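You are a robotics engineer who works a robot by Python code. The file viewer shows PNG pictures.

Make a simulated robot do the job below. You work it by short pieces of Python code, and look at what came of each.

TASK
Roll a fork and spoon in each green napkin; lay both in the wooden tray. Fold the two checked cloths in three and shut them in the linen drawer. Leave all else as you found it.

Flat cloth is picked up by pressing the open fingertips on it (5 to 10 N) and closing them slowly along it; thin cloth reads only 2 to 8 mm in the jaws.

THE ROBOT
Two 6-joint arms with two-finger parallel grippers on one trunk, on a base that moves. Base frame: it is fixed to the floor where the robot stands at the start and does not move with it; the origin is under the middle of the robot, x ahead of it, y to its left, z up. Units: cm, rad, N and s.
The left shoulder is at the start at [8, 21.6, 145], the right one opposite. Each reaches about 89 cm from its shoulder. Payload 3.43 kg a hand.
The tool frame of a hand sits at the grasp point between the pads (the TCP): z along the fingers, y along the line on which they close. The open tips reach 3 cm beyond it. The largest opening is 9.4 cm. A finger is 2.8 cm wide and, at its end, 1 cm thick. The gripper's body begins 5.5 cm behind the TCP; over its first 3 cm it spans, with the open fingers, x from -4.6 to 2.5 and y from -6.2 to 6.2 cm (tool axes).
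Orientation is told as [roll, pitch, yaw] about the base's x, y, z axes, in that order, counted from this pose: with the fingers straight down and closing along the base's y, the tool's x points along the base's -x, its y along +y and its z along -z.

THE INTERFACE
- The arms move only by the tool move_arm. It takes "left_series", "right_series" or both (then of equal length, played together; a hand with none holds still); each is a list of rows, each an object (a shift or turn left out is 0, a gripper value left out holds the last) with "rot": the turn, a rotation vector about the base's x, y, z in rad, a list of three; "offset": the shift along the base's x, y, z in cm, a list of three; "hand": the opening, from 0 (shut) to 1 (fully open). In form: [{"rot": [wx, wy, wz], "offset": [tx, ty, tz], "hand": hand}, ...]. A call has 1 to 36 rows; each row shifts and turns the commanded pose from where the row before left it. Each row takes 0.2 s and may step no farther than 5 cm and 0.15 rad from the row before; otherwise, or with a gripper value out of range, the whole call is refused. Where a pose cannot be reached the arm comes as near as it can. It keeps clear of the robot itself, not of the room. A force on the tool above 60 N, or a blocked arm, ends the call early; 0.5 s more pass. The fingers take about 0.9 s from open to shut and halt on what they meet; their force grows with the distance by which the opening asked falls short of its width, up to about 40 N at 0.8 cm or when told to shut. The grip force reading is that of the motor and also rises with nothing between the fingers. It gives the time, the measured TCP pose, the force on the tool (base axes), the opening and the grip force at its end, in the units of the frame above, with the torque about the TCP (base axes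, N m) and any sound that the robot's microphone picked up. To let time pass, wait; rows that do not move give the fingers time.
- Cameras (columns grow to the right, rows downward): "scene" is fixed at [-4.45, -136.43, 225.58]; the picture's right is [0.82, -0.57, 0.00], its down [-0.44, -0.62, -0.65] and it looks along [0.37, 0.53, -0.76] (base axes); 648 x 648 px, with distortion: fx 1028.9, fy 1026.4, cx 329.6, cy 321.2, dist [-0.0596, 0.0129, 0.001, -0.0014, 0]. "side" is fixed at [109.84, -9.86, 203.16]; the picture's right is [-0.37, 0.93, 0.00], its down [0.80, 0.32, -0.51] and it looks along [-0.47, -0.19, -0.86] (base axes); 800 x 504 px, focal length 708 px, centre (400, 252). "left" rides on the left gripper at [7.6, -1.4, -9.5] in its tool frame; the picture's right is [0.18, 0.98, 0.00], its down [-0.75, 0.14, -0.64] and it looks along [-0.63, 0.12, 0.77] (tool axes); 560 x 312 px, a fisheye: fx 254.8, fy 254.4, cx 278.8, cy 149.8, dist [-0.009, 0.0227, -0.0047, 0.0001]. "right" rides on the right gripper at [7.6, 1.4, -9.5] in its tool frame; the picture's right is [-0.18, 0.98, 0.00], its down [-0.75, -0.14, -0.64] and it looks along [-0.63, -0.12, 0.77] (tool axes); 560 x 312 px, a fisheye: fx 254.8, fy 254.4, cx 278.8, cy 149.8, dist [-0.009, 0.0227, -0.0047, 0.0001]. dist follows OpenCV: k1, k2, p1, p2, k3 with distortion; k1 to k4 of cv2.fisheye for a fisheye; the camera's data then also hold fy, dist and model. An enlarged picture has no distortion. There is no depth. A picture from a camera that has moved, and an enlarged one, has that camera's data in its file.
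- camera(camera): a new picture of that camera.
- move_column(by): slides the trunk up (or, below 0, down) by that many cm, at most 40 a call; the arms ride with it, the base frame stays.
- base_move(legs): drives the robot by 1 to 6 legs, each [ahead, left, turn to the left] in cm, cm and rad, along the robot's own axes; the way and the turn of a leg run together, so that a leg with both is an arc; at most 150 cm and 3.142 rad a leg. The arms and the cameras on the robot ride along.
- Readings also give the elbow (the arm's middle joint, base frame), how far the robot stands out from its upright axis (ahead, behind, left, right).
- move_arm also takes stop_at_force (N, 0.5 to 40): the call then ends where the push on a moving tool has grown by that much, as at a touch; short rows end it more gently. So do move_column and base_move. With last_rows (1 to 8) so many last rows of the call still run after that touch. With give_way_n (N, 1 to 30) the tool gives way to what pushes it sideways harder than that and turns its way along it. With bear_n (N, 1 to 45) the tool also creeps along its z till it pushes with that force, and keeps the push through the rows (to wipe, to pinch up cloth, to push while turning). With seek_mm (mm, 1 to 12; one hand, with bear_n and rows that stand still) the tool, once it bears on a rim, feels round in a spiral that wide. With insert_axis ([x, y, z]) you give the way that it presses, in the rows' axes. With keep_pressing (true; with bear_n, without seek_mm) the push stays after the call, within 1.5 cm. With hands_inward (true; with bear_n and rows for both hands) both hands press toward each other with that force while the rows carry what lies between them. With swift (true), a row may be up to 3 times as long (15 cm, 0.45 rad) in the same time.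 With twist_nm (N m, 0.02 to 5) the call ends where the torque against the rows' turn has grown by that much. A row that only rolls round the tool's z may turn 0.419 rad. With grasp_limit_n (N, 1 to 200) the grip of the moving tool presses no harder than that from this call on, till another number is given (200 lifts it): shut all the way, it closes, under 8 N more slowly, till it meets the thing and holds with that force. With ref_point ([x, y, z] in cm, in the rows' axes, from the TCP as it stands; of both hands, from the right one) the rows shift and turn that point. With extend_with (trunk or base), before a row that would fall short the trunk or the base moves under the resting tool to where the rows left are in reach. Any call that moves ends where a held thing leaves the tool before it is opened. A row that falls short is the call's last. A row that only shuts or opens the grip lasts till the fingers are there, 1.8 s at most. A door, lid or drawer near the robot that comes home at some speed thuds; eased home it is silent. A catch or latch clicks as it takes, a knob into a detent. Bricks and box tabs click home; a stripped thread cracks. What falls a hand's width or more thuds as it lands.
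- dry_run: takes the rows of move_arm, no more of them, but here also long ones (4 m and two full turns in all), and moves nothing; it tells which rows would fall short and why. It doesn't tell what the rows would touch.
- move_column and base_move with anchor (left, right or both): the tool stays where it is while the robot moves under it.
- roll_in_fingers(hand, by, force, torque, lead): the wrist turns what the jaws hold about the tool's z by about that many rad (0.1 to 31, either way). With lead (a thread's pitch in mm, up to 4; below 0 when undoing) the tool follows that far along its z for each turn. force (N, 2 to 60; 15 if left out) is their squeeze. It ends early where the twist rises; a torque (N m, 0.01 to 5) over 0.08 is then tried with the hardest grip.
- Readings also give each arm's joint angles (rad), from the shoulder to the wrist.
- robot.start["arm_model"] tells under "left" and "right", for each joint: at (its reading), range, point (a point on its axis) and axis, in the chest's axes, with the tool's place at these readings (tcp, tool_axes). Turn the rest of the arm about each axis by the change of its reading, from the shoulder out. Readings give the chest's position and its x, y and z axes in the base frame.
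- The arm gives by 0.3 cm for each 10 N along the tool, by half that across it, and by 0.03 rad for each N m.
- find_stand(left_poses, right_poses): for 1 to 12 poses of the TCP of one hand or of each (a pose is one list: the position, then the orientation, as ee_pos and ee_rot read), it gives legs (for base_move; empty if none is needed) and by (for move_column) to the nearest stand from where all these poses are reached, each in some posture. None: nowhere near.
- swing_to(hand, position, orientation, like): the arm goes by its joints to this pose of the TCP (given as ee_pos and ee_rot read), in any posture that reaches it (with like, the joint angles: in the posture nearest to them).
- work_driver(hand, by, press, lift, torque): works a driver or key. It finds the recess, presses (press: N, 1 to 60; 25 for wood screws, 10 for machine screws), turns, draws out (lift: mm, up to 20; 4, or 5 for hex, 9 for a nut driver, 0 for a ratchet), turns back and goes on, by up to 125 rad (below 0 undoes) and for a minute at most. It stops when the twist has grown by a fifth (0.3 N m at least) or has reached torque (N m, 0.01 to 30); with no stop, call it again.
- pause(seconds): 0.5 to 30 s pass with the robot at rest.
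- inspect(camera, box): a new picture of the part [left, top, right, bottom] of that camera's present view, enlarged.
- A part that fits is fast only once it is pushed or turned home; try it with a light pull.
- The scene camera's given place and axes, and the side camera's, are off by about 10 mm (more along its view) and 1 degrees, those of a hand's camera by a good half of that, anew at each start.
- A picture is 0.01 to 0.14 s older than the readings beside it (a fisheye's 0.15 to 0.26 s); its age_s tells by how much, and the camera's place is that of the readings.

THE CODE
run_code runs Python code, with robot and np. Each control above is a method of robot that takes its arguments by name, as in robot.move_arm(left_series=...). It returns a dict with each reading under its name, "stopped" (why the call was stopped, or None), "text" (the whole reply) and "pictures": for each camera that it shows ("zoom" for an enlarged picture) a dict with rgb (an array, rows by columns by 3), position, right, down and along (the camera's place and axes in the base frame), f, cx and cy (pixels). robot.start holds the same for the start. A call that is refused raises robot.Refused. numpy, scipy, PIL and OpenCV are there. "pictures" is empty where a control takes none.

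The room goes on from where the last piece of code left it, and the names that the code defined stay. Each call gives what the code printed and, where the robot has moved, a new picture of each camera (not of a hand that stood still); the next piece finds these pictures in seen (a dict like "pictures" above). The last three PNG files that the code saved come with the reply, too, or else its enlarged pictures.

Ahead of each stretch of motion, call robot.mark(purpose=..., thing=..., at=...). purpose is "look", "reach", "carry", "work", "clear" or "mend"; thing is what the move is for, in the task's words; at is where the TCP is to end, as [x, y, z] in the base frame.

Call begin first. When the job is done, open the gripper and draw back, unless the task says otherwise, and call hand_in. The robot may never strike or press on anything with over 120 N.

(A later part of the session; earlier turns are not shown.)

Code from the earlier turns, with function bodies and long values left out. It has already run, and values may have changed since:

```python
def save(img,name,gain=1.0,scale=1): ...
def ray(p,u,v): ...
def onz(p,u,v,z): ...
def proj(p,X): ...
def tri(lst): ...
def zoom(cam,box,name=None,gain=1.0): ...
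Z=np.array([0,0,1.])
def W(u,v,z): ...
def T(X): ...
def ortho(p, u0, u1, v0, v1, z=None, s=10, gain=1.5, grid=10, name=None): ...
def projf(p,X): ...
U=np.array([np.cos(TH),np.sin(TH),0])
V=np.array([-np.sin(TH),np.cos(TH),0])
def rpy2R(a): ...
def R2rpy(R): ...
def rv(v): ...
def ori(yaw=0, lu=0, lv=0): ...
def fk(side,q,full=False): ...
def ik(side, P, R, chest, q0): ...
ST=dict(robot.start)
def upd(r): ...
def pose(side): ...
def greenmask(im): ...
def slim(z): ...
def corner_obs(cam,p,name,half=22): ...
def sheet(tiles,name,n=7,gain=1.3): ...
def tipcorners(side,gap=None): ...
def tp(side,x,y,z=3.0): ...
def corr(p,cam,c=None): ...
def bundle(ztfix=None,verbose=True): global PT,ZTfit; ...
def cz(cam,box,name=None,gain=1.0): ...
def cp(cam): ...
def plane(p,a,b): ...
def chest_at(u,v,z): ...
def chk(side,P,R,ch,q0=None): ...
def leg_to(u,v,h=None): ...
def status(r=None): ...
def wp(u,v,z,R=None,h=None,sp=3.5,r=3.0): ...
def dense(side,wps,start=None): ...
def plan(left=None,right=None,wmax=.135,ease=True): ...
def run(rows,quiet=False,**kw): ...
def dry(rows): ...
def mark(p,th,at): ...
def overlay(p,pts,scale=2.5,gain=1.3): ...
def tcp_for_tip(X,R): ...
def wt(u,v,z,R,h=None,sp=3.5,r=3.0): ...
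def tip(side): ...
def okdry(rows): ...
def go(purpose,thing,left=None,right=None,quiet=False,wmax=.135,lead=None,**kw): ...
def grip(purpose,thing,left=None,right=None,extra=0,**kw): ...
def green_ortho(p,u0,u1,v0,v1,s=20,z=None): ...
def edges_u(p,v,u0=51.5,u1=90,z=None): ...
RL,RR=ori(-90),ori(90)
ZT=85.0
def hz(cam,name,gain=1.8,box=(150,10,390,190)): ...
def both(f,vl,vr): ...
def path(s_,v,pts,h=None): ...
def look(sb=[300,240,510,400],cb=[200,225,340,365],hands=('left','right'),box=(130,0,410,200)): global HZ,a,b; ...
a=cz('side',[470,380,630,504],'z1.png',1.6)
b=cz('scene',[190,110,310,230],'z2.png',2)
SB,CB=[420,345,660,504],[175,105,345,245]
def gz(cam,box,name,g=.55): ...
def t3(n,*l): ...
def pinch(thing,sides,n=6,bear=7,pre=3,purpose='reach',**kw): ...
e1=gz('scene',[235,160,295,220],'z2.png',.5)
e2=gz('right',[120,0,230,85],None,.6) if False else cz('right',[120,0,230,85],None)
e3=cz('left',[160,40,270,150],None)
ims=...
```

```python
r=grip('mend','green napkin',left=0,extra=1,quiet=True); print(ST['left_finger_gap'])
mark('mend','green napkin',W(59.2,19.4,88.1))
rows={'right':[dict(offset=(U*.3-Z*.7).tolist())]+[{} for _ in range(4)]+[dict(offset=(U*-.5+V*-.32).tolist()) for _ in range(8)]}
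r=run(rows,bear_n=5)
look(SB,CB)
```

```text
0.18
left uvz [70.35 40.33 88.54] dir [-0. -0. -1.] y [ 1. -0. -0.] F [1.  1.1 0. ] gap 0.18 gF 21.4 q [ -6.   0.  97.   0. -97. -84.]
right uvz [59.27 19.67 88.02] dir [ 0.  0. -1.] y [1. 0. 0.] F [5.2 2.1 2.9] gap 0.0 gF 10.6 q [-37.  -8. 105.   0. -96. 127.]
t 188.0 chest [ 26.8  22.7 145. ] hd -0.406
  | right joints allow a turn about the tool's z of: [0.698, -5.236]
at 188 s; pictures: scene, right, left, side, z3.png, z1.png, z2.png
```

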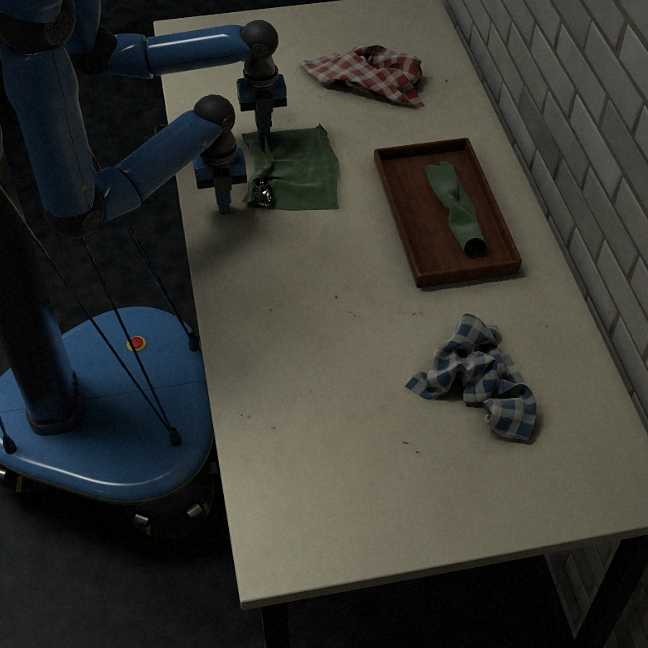

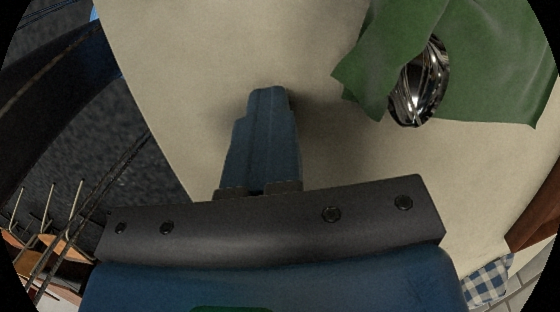

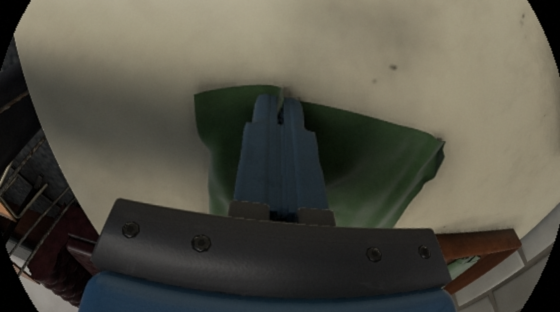

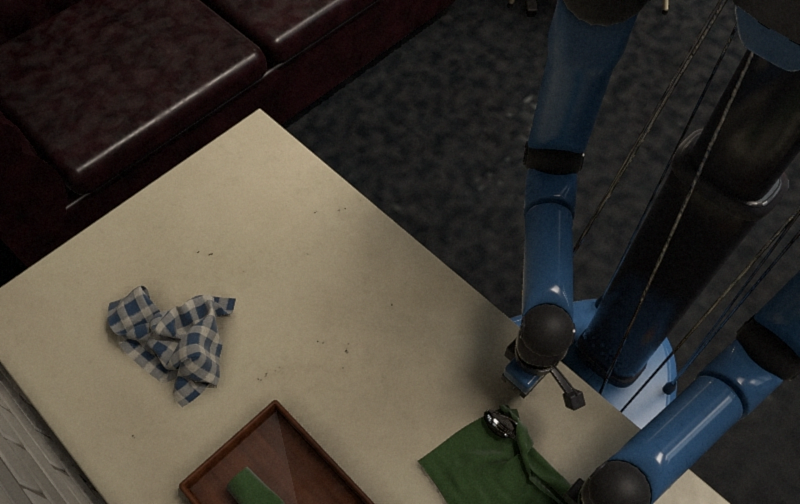

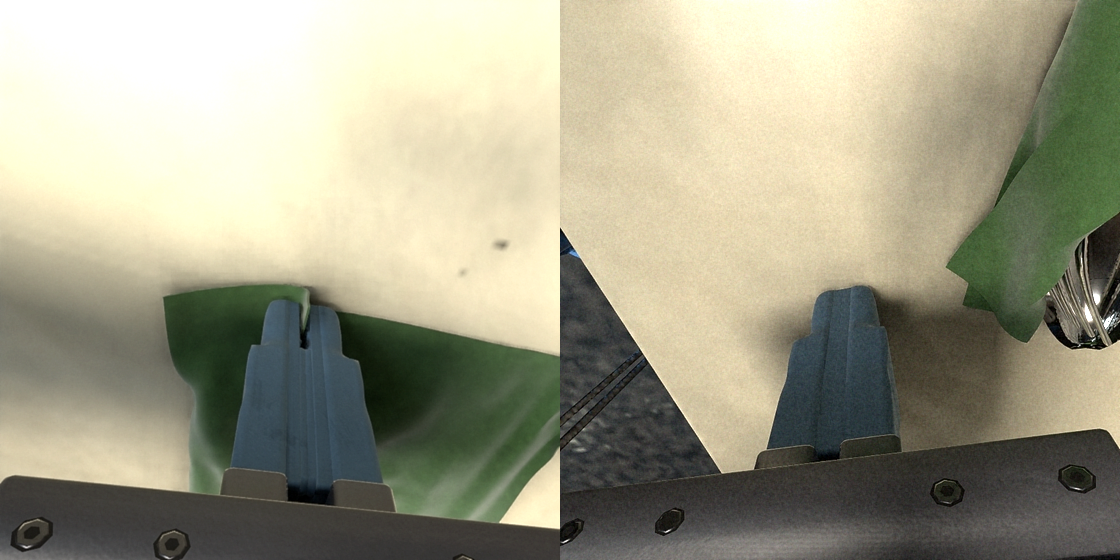

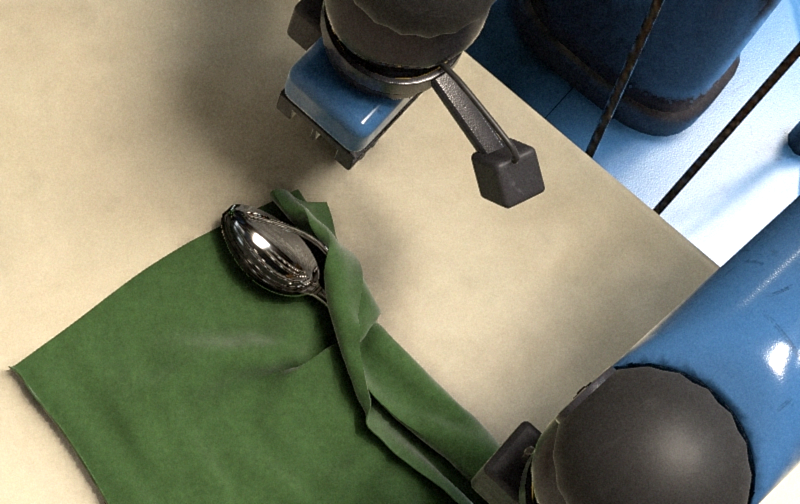

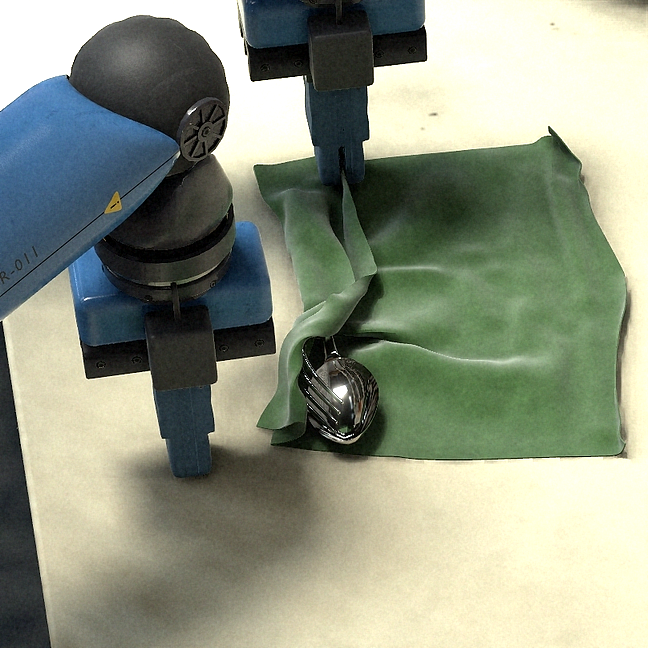

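```python
r=go('mend','green napkin',left=[wt(69,40.8,89,RL,sp=1.3,r=1.5),wt(64.5,41.2,90.3,ori(-90,8),sp=1.4,r=2),wt(60.3,41.2,86.6,ori(-90,12),sp=1.3)],right=[wt(59.5,19.7,87,RL,.1,sp=1.5),wt(60,19.8,89.5,RL,.25),wt(60.5,19.8,90,RL,.32)],lead='left')
look(SB,CB)
```

```text
left uvz [59.74 41.23 89.59] dir [ 0.21 -0.   -0.98] y [0.98 0.01 0.21] F [ 1.7 -0.  -0.5] gap 0.18 gF 20.8 q [ -8. -23. 119.  -2. -84. -81.]
right uvz [60.52 19.75 92.85] dir [-0.    0.01 -1.  ] y [ 1. -0. -0.] F [1.2 0.7 0.3] gap 2.92 gF 0.0 q [ -36.   -6.  111.    0. -105.  126.]
t 190.9 chest [ 26.8  22.7 145. ] hd -0.406
  | left joints allow a turn about the tool's z of: [1.571, -4.363]
  | right joints allow a turn about the tool's z of: [0.698, -5.061]
at 191 s; pictures: scene, right, left, side, z3.png, z1.png, z2.png
```

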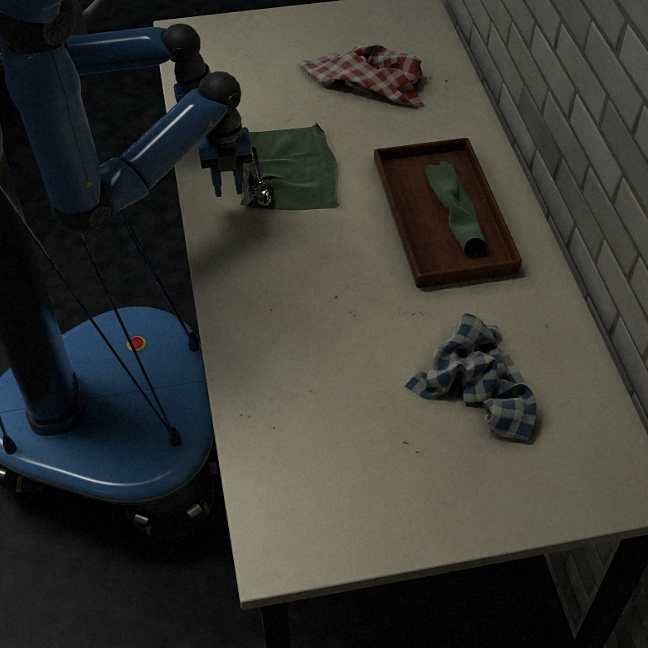

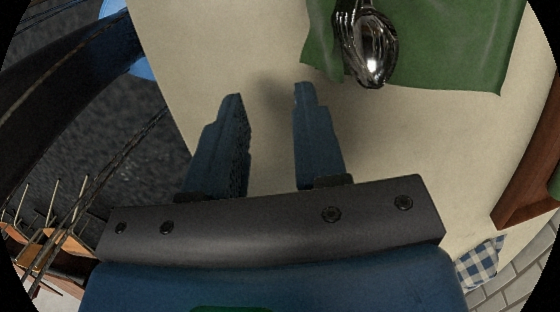

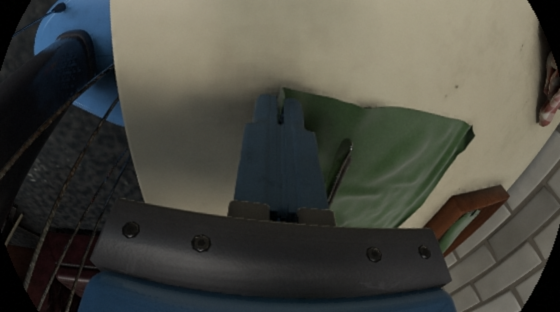

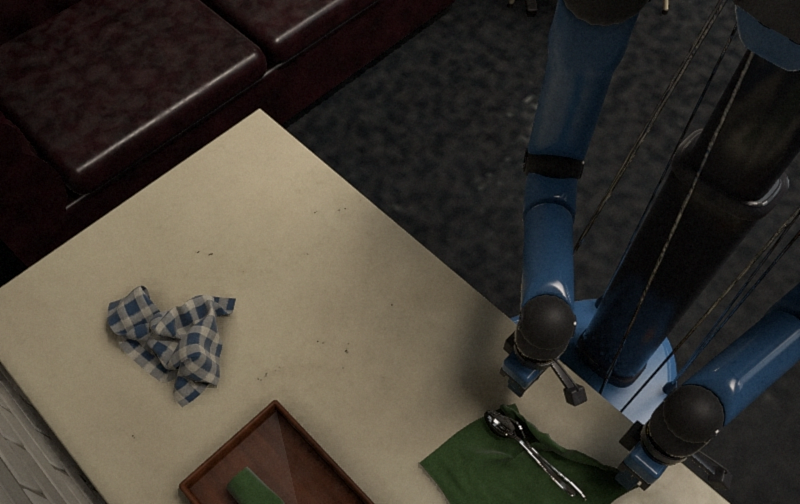

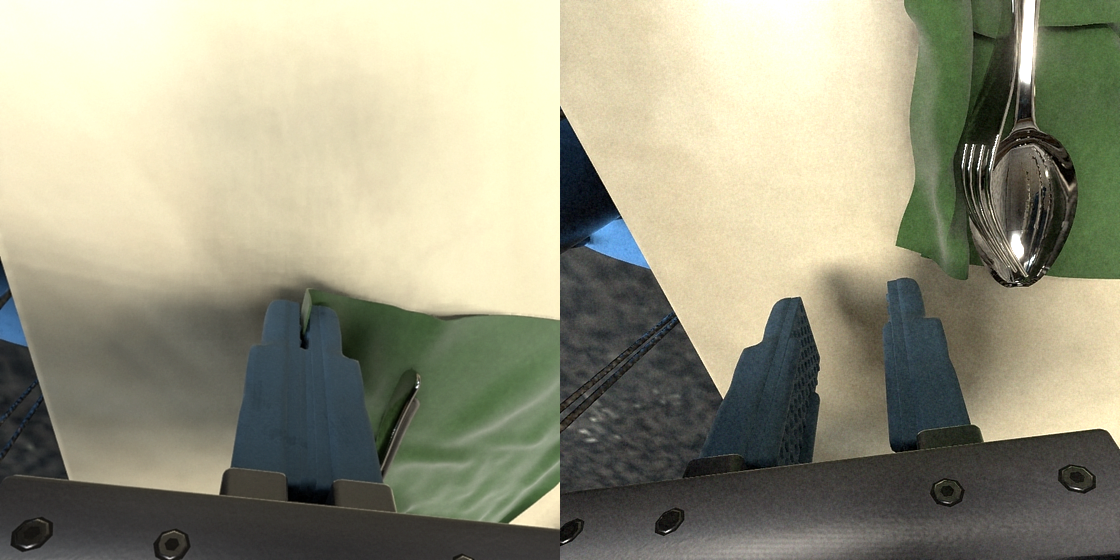

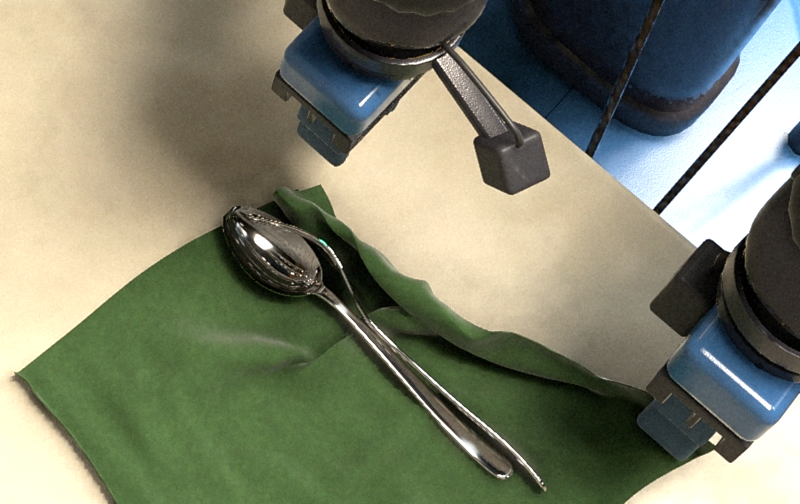

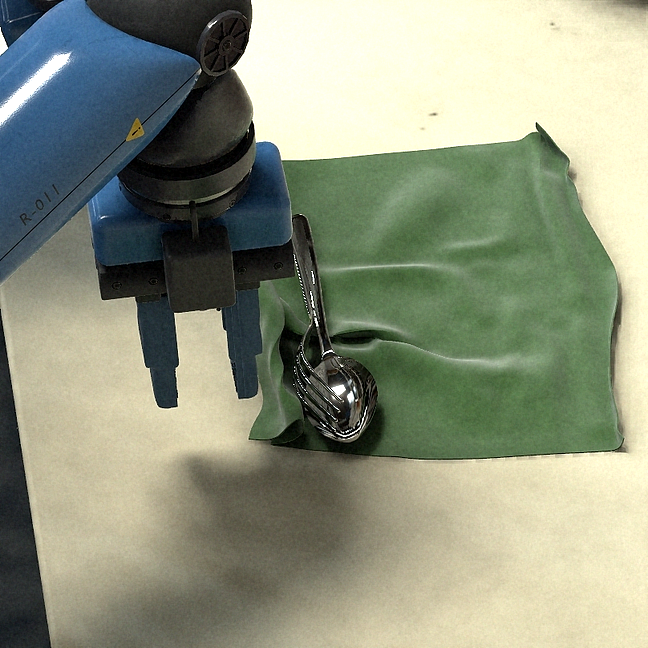

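```python
Rz=HZ['right']
t3('corner',(b,249,438),(Rz,336,245),(a,321,185))
t3('Z top',(Rz,402,279),(a,277,189))
t3('bottom fold',(b,271,444),(a,299,193))
t3('fork belly',(Rz,395,165),(a,325,240))
t3('fork end',(a,546,489),(HZ['left'],417,374))
t3('spoon tip',(b,338,440),(Rz,460,286))
e1=gz('scene',[230,160,290,220],'z2.png',.5)
e2=cz('right',[280,0,390,100],None);save(255*(e2['rgb']/255.)**.6,'z3.png')
e3=gz('side',[480,385,570,465],'z1.png',.6)
```

```text
corner [62.6 20.5 85. ] [0.05, 0.1, 0.06]
Z top [65.1 19.4 87.1] [0.06, 0.06]
bottom fold [63.6 20.  84.8] [0.02, 0.02]
fork belly [65.1 23.1 86.1] [0.35, 0.35]
fork end [66.8 38.7 85.7] [0.01, 0.01]
spoon tip [67.3 18.2 86.3] [0.43, 0.43]
at 191 s; pictures: z2.png, z3.png, z1.png
```

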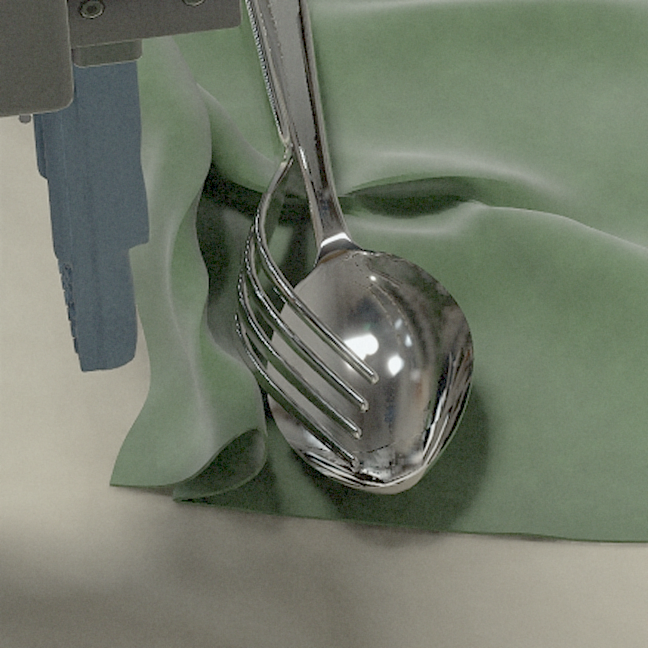

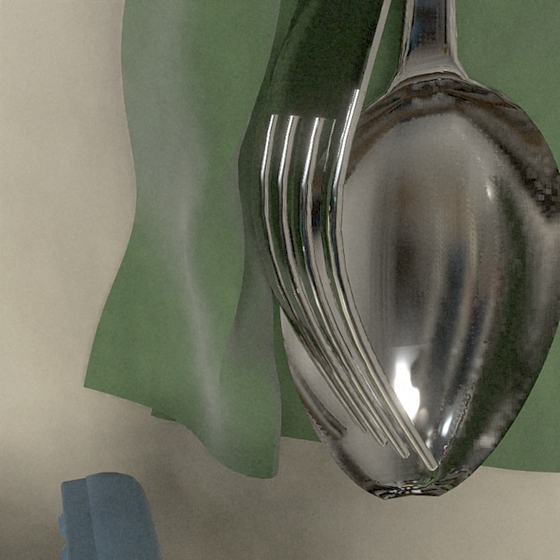

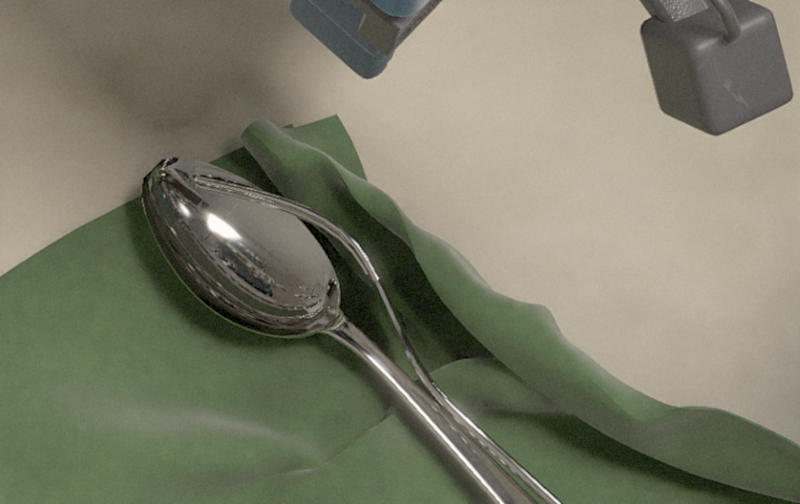

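```python
r=go('mend','green napkin',right=[wt(62.3,21.3,88,RL,.32,sp=2,r=.5),wt(62.35,21.3,85.5,RL,sp=1)],quiet=True)
r=pinch('green napkin',['right'],n=4,purpose='mend',grasp_limit_n=10)
look(SB,CB,hands=('right',))
```

```text
left uvz [59.67 41.2  89.57] dir [ 0.21 -0.   -0.98] y [0.98 0.01 0.21] F [ 1.8  0.6 -0.4] gap 0.18 gF 21.2 q [ -8. -23. 119.  -2. -84. -81.]
right uvz [62.34 21.37 88.22] dir [ 0.   -0.01 -1.  ] y [1. 0. 0.] F [ 2.5 -1.4  7.4] gap 0.18 gF 9.7 q [-36.  -2.  99.  -1. -97. 126.]
t 196.1 chest [ 26.8  22.7 145. ] hd -0.406
  | left_mean force: [1.95, -0.17, -0.56]
  | right_mean force: [2.34, -0.53, 5.77]
  | right joints allow a turn about the tool's z of: [0.698, -5.061]
at 196 s; pictures: scene, right, side, z3.png, z1.png, z2.png
```

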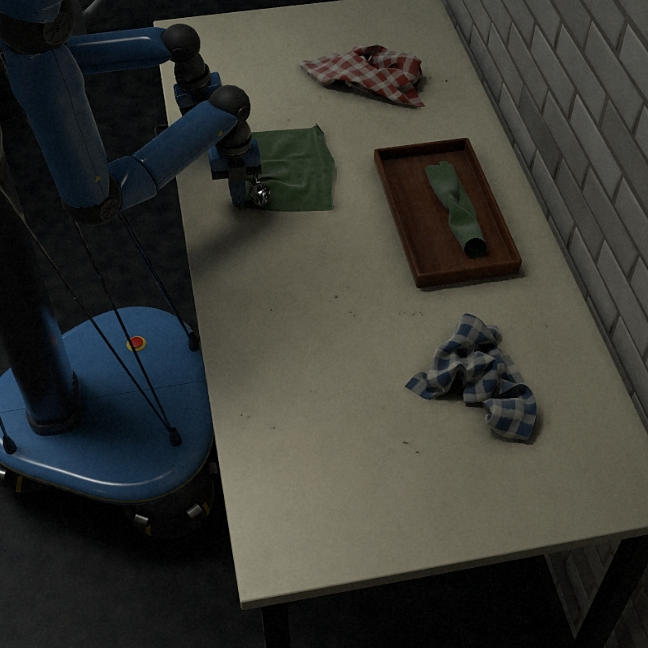

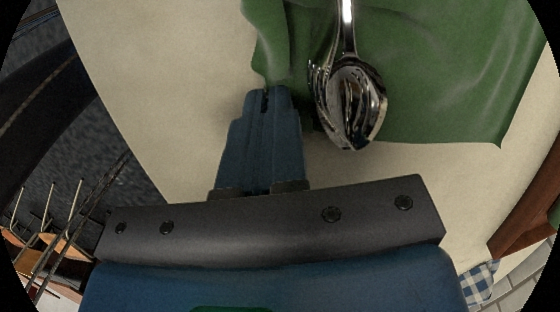

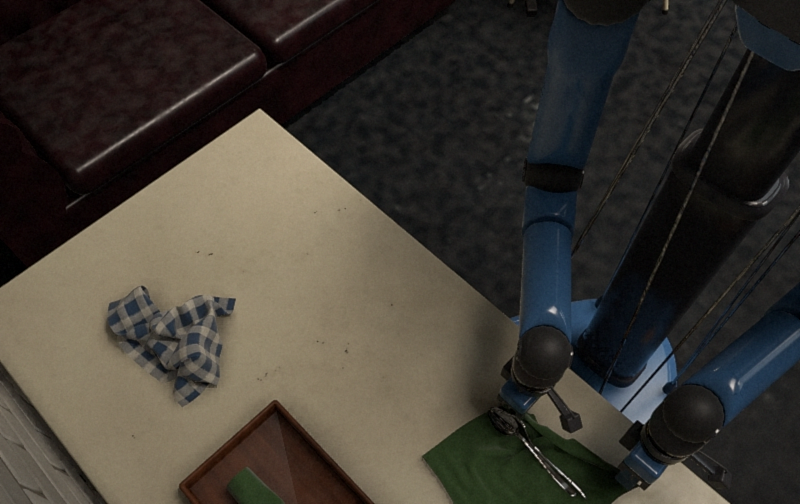

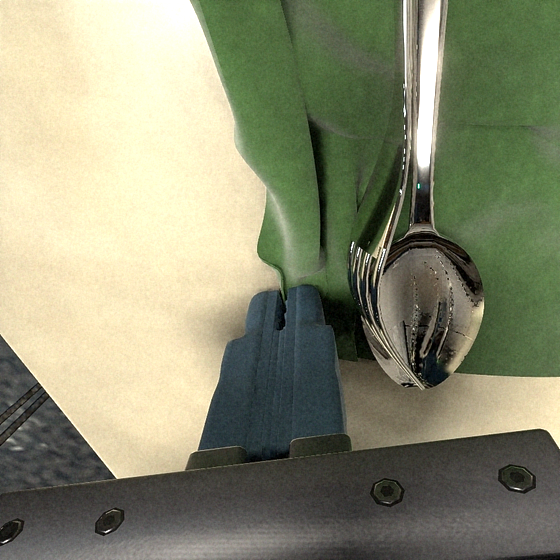

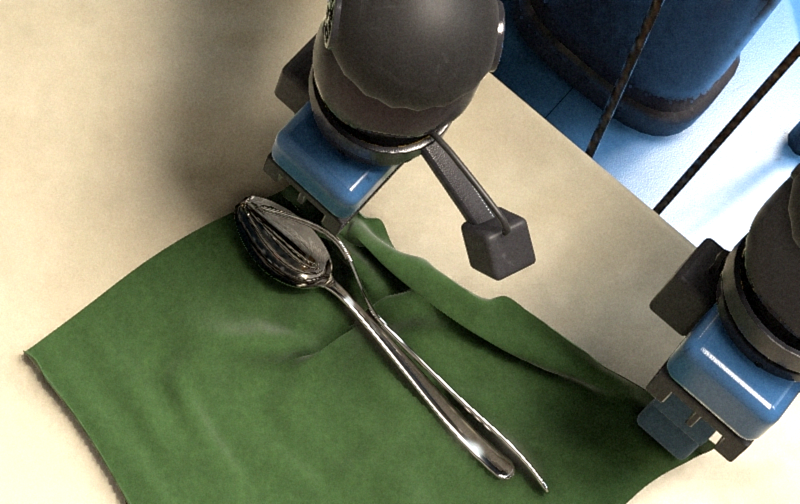

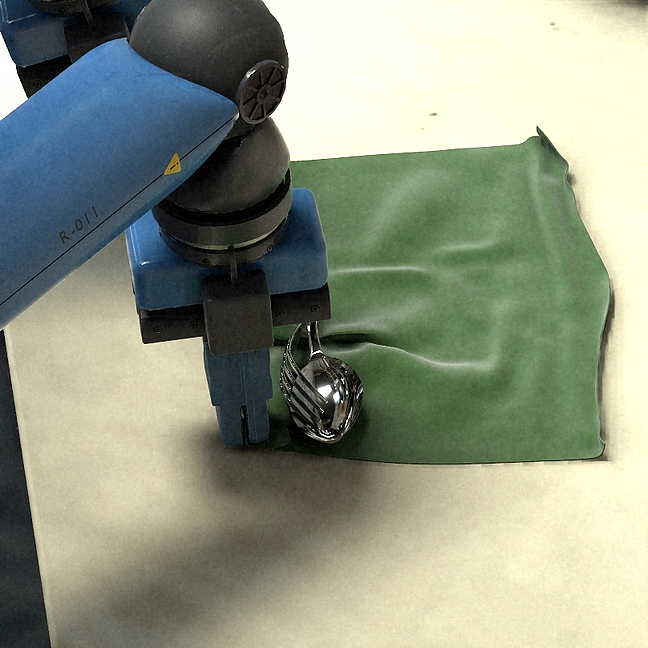

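```python
r=go('mend','green napkin',right=[wt(61,20.5,87,RL,sp=1,r=1),wt(58.6,18.0,86.8,ori(-90,8),sp=1)],left=[wt(60,41,86.6,ori(-90,12),sp=1),wt(59.2,39.9,86.6,ori(-90,8),sp=1)])
look(SB,CB)
```

```text
left uvz [58.81 39.89 89.53] dir [ 0.14  0.   -0.99] y [ 0.99 -0.    0.14] F [ 1.4 -0.2 -0.2] gap 0.18 gF 20.9 q [-12. -22. 119.  -2. -88. -78.]
right uvz [58.13 17.97 89.61] dir [ 0.13  0.01 -0.99] y [ 0.99 -0.    0.13] F [2.3 1.  1.4] gap 0.18 gF 8.7 q [-39. -15. 113.  -4. -92. 129.]
t 198.3 chest [ 26.8  22.7 145. ] hd -0.406
  | left joints allow a turn about the tool's z of: [1.571, -4.363]
  | right joints allow a turn about the tool's z of: [0.698, -5.236]
at 198 s; pictures: scene, right, left, side, z3.png, z1.png, z2.png
```

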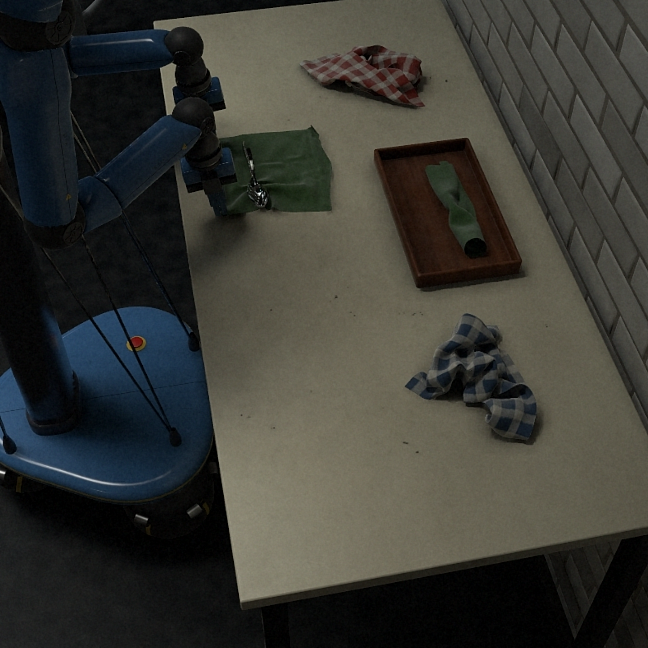

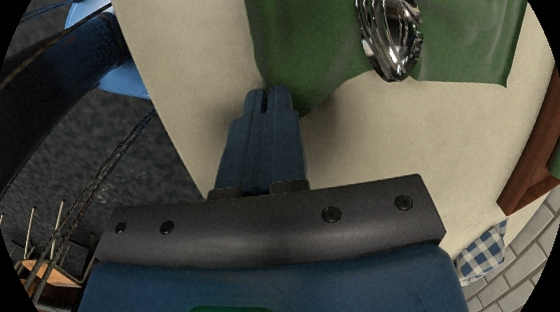

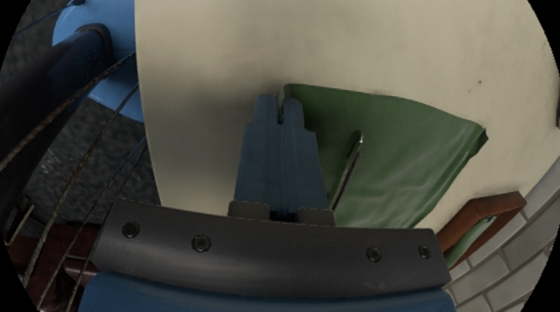

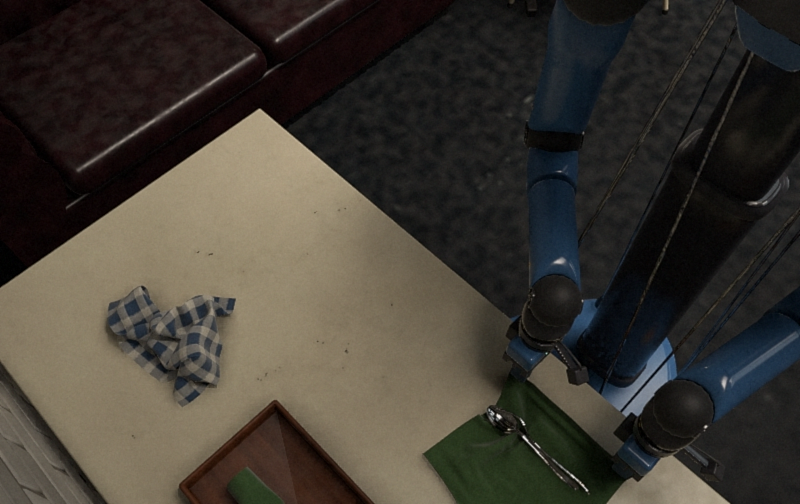

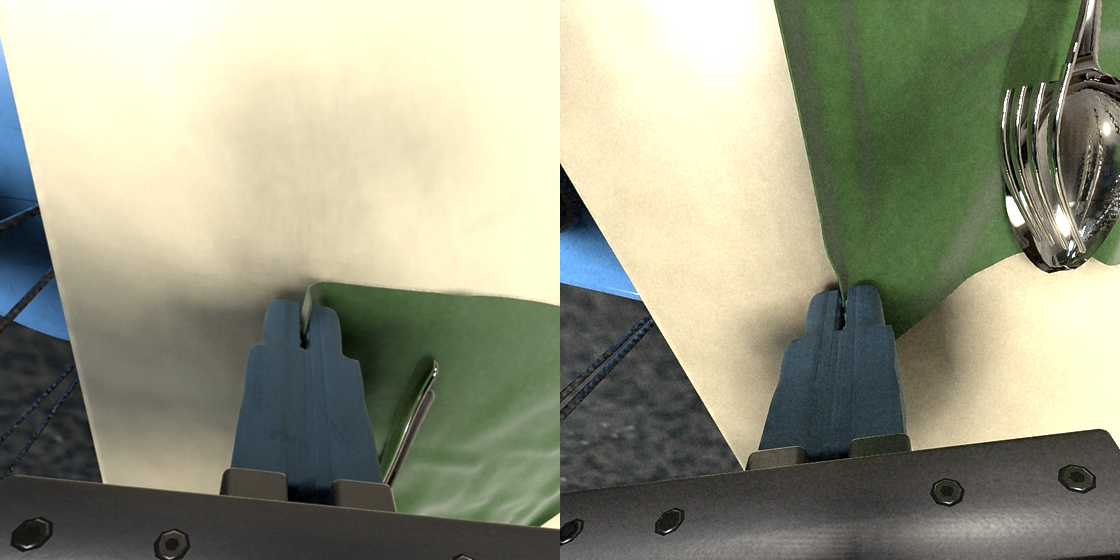

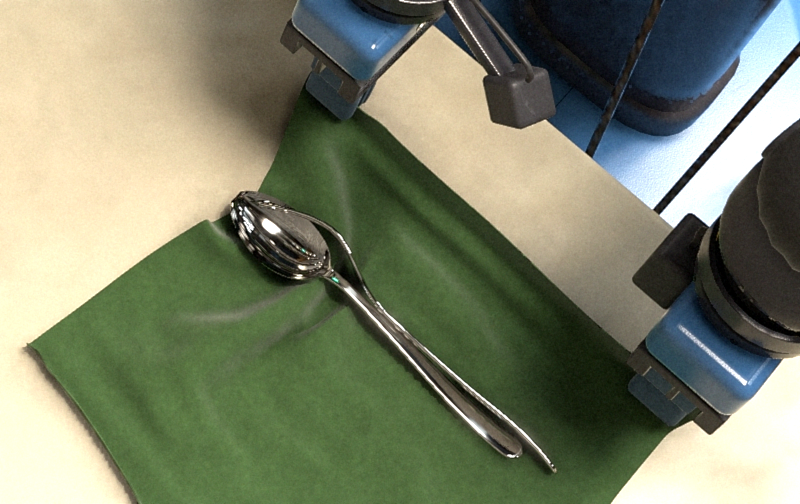

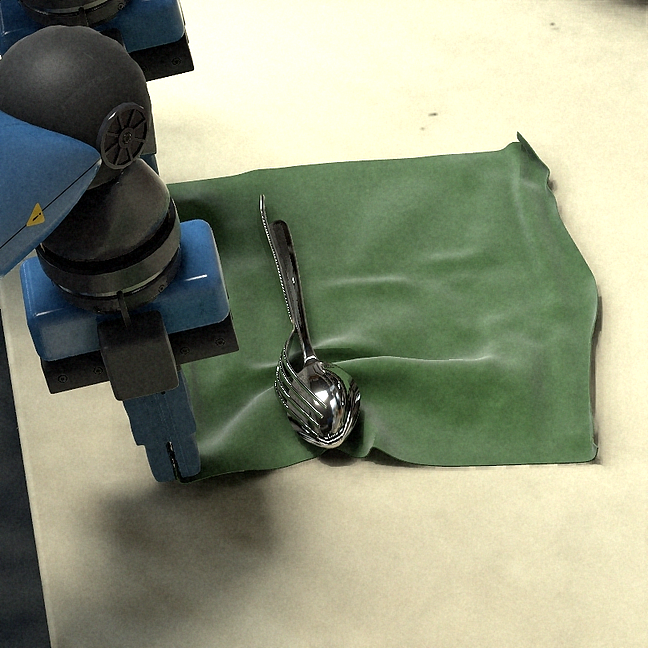

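```python
r=go('work','green napkin',right=[wt(60.5,17.6,90.3,ori(-90,3),sp=1.4,r=1.5),wt(64.8,17.3,92,ori(-90,-4),sp=1.5,r=2),wt(68.6,17.3,90,ori(-90,-10),sp=1.3,r=1.5),wt(70.7,17.3,86.9,ori(-90,-13),sp=1.1)],
 left=[wt(61,39.5,89.8,ori(-90,3),sp=1.4,r=1.5),wt(65,39.2,91.2,ori(-90,-4),sp=1.5,r=2),wt(68.6,39.2,89.4,ori(-90,-10),sp=1.3,r=1.5),wt(70.7,39.2,86.4,ori(-90,-13),sp=1.1)])
look(SB,CB)
```

```text
left uvz [71.43 39.22 89.38] dir [-0.22  0.01 -0.97] y [ 0.97 -0.   -0.22] F [ 2.2  0.4 -0.7] gap 0.18 gF 20.5 q [  -7.    9.   87.    1. -109.  -83.]
right uvz [71.36 17.33 89.84] dir [-0.22 -0.01 -0.98] y [ 0.98 -0.   -0.22] F [ 1.2 -0.5  0.6] gap 0.18 gF 8.7 q [ -22.   14.   81.    4. -107.  113.]
t 201.8 chest [ 26.8  22.7 145. ] hd -0.406
  | left joints allow a turn about the tool's z of: [1.571, -4.363]
  | right joints allow a turn about the tool's z of: [1.047, -4.887]
at 202 s; pictures: scene, right, left, side, z3.png, z1.png, z2.png
```

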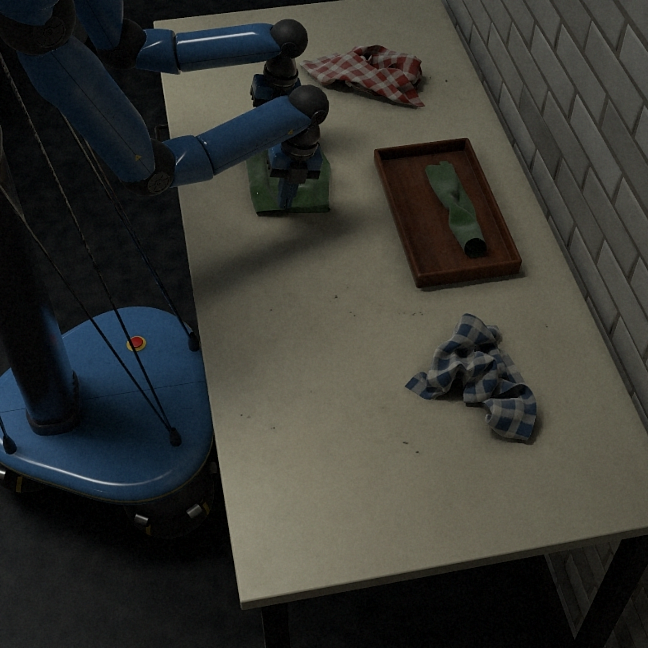

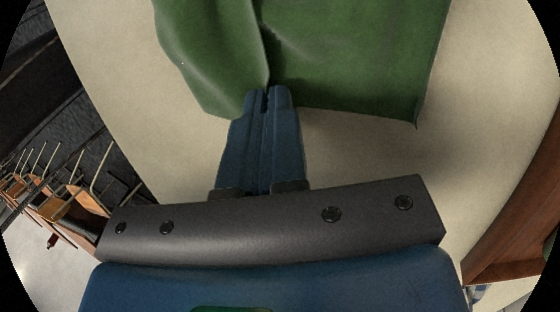

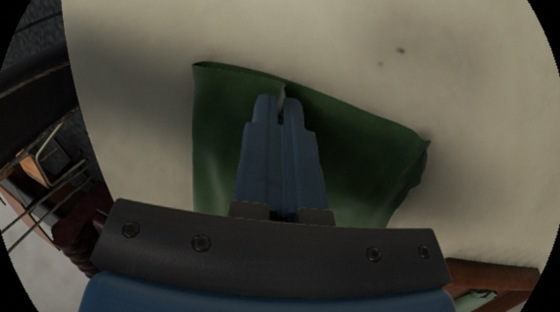

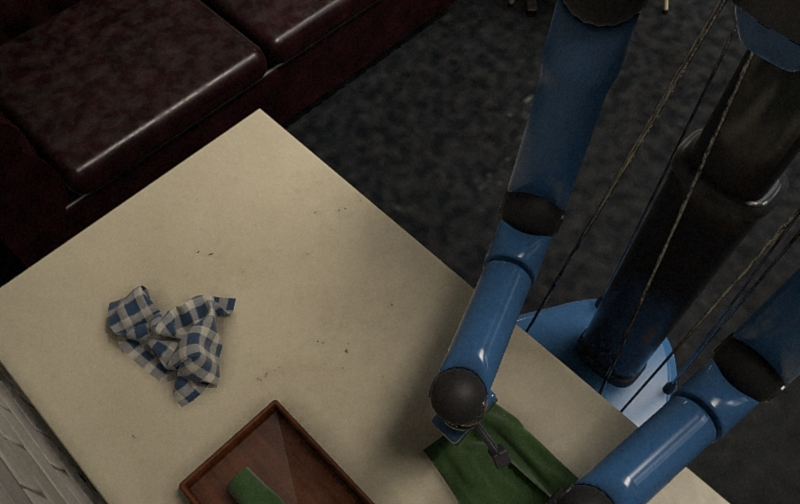

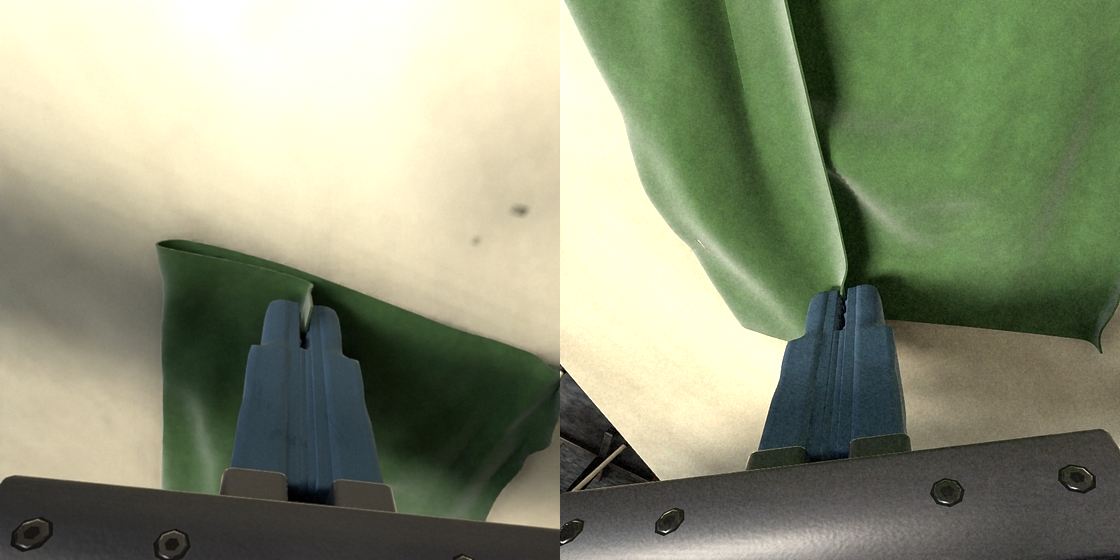

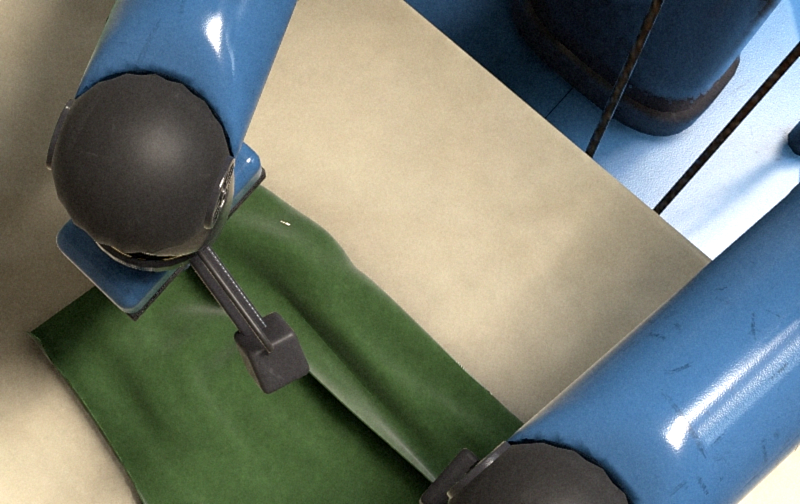

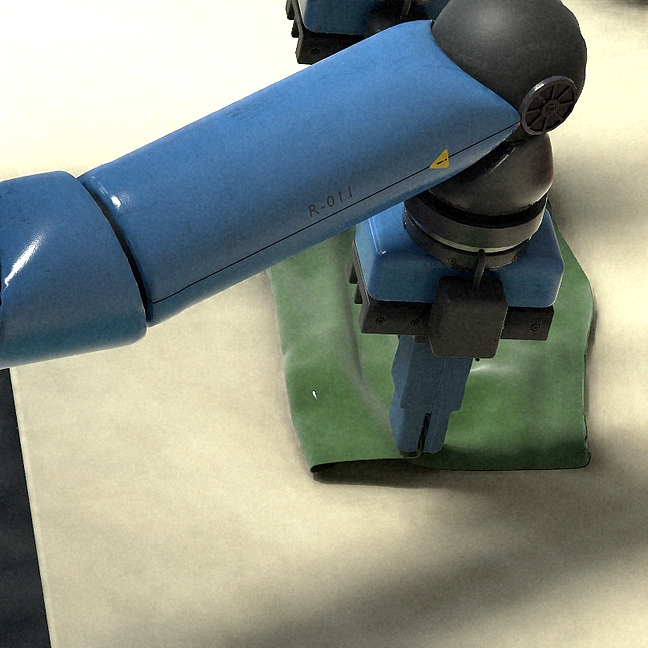

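```python
r=grip('work','green napkin',left=.17,right=.17,quiet=True)
r=go('reach','green napkin',right=[wt(72.3,17.5,86.0,ori(-90,-4),sp=1,r=1),wt(74.3,18,85.9,RL,sp=1,r=1),wt(77.5,19.5,88.5,RL,.34,sp=1.8)],left=[wt(72.3,39.1,85.9,ori(-90,-4),sp=1,r=1),wt(74.3,38.6,85.8,RL,sp=1,r=1),wt(78,37,88.5,RL,.34,sp=1.8)])
look(SB,CB,box=(100,0,420,200))
ims=[ortho(p_,60,86,12,46,z=ZT+.2,s=22,gain=g,grid=2) for p_,g in((b,2.2),(HZ['left'],2),(HZ['right'],2),(a,2))]
save(np.vstack([np.hstack(ims[:2]),np.hstack(ims[2:])]),'o1.png')
```

```text
left uvz [77.99 36.97 91.5 ] dir [-0.  0. -1.] y [1.   0.01 0.  ] F [ 1.2  1.3 -0.7] gap 3.17 gF 0.0 q [-10.  13.  86.  -0. -99. -80.]
right uvz [77.48 19.52 91.47] dir [-0.01  0.   -1.  ] y [ 1.    0.   -0.01] F [-0.3 -0.5  0.3] gap 3.17 gF 0.0 q [-23.  18.  80.   0. -98. 113.]
t 204.6 chest [ 26.8  22.7 145. ] hd -0.406
  | left joints allow a turn about the tool's z of: [1.571, -4.363]
  | right joints allow a turn about the tool's z of: [0.873, -4.887]
at 205 s; pictures: scene, right, left, side, z1.png, z2.png, o1.png
```

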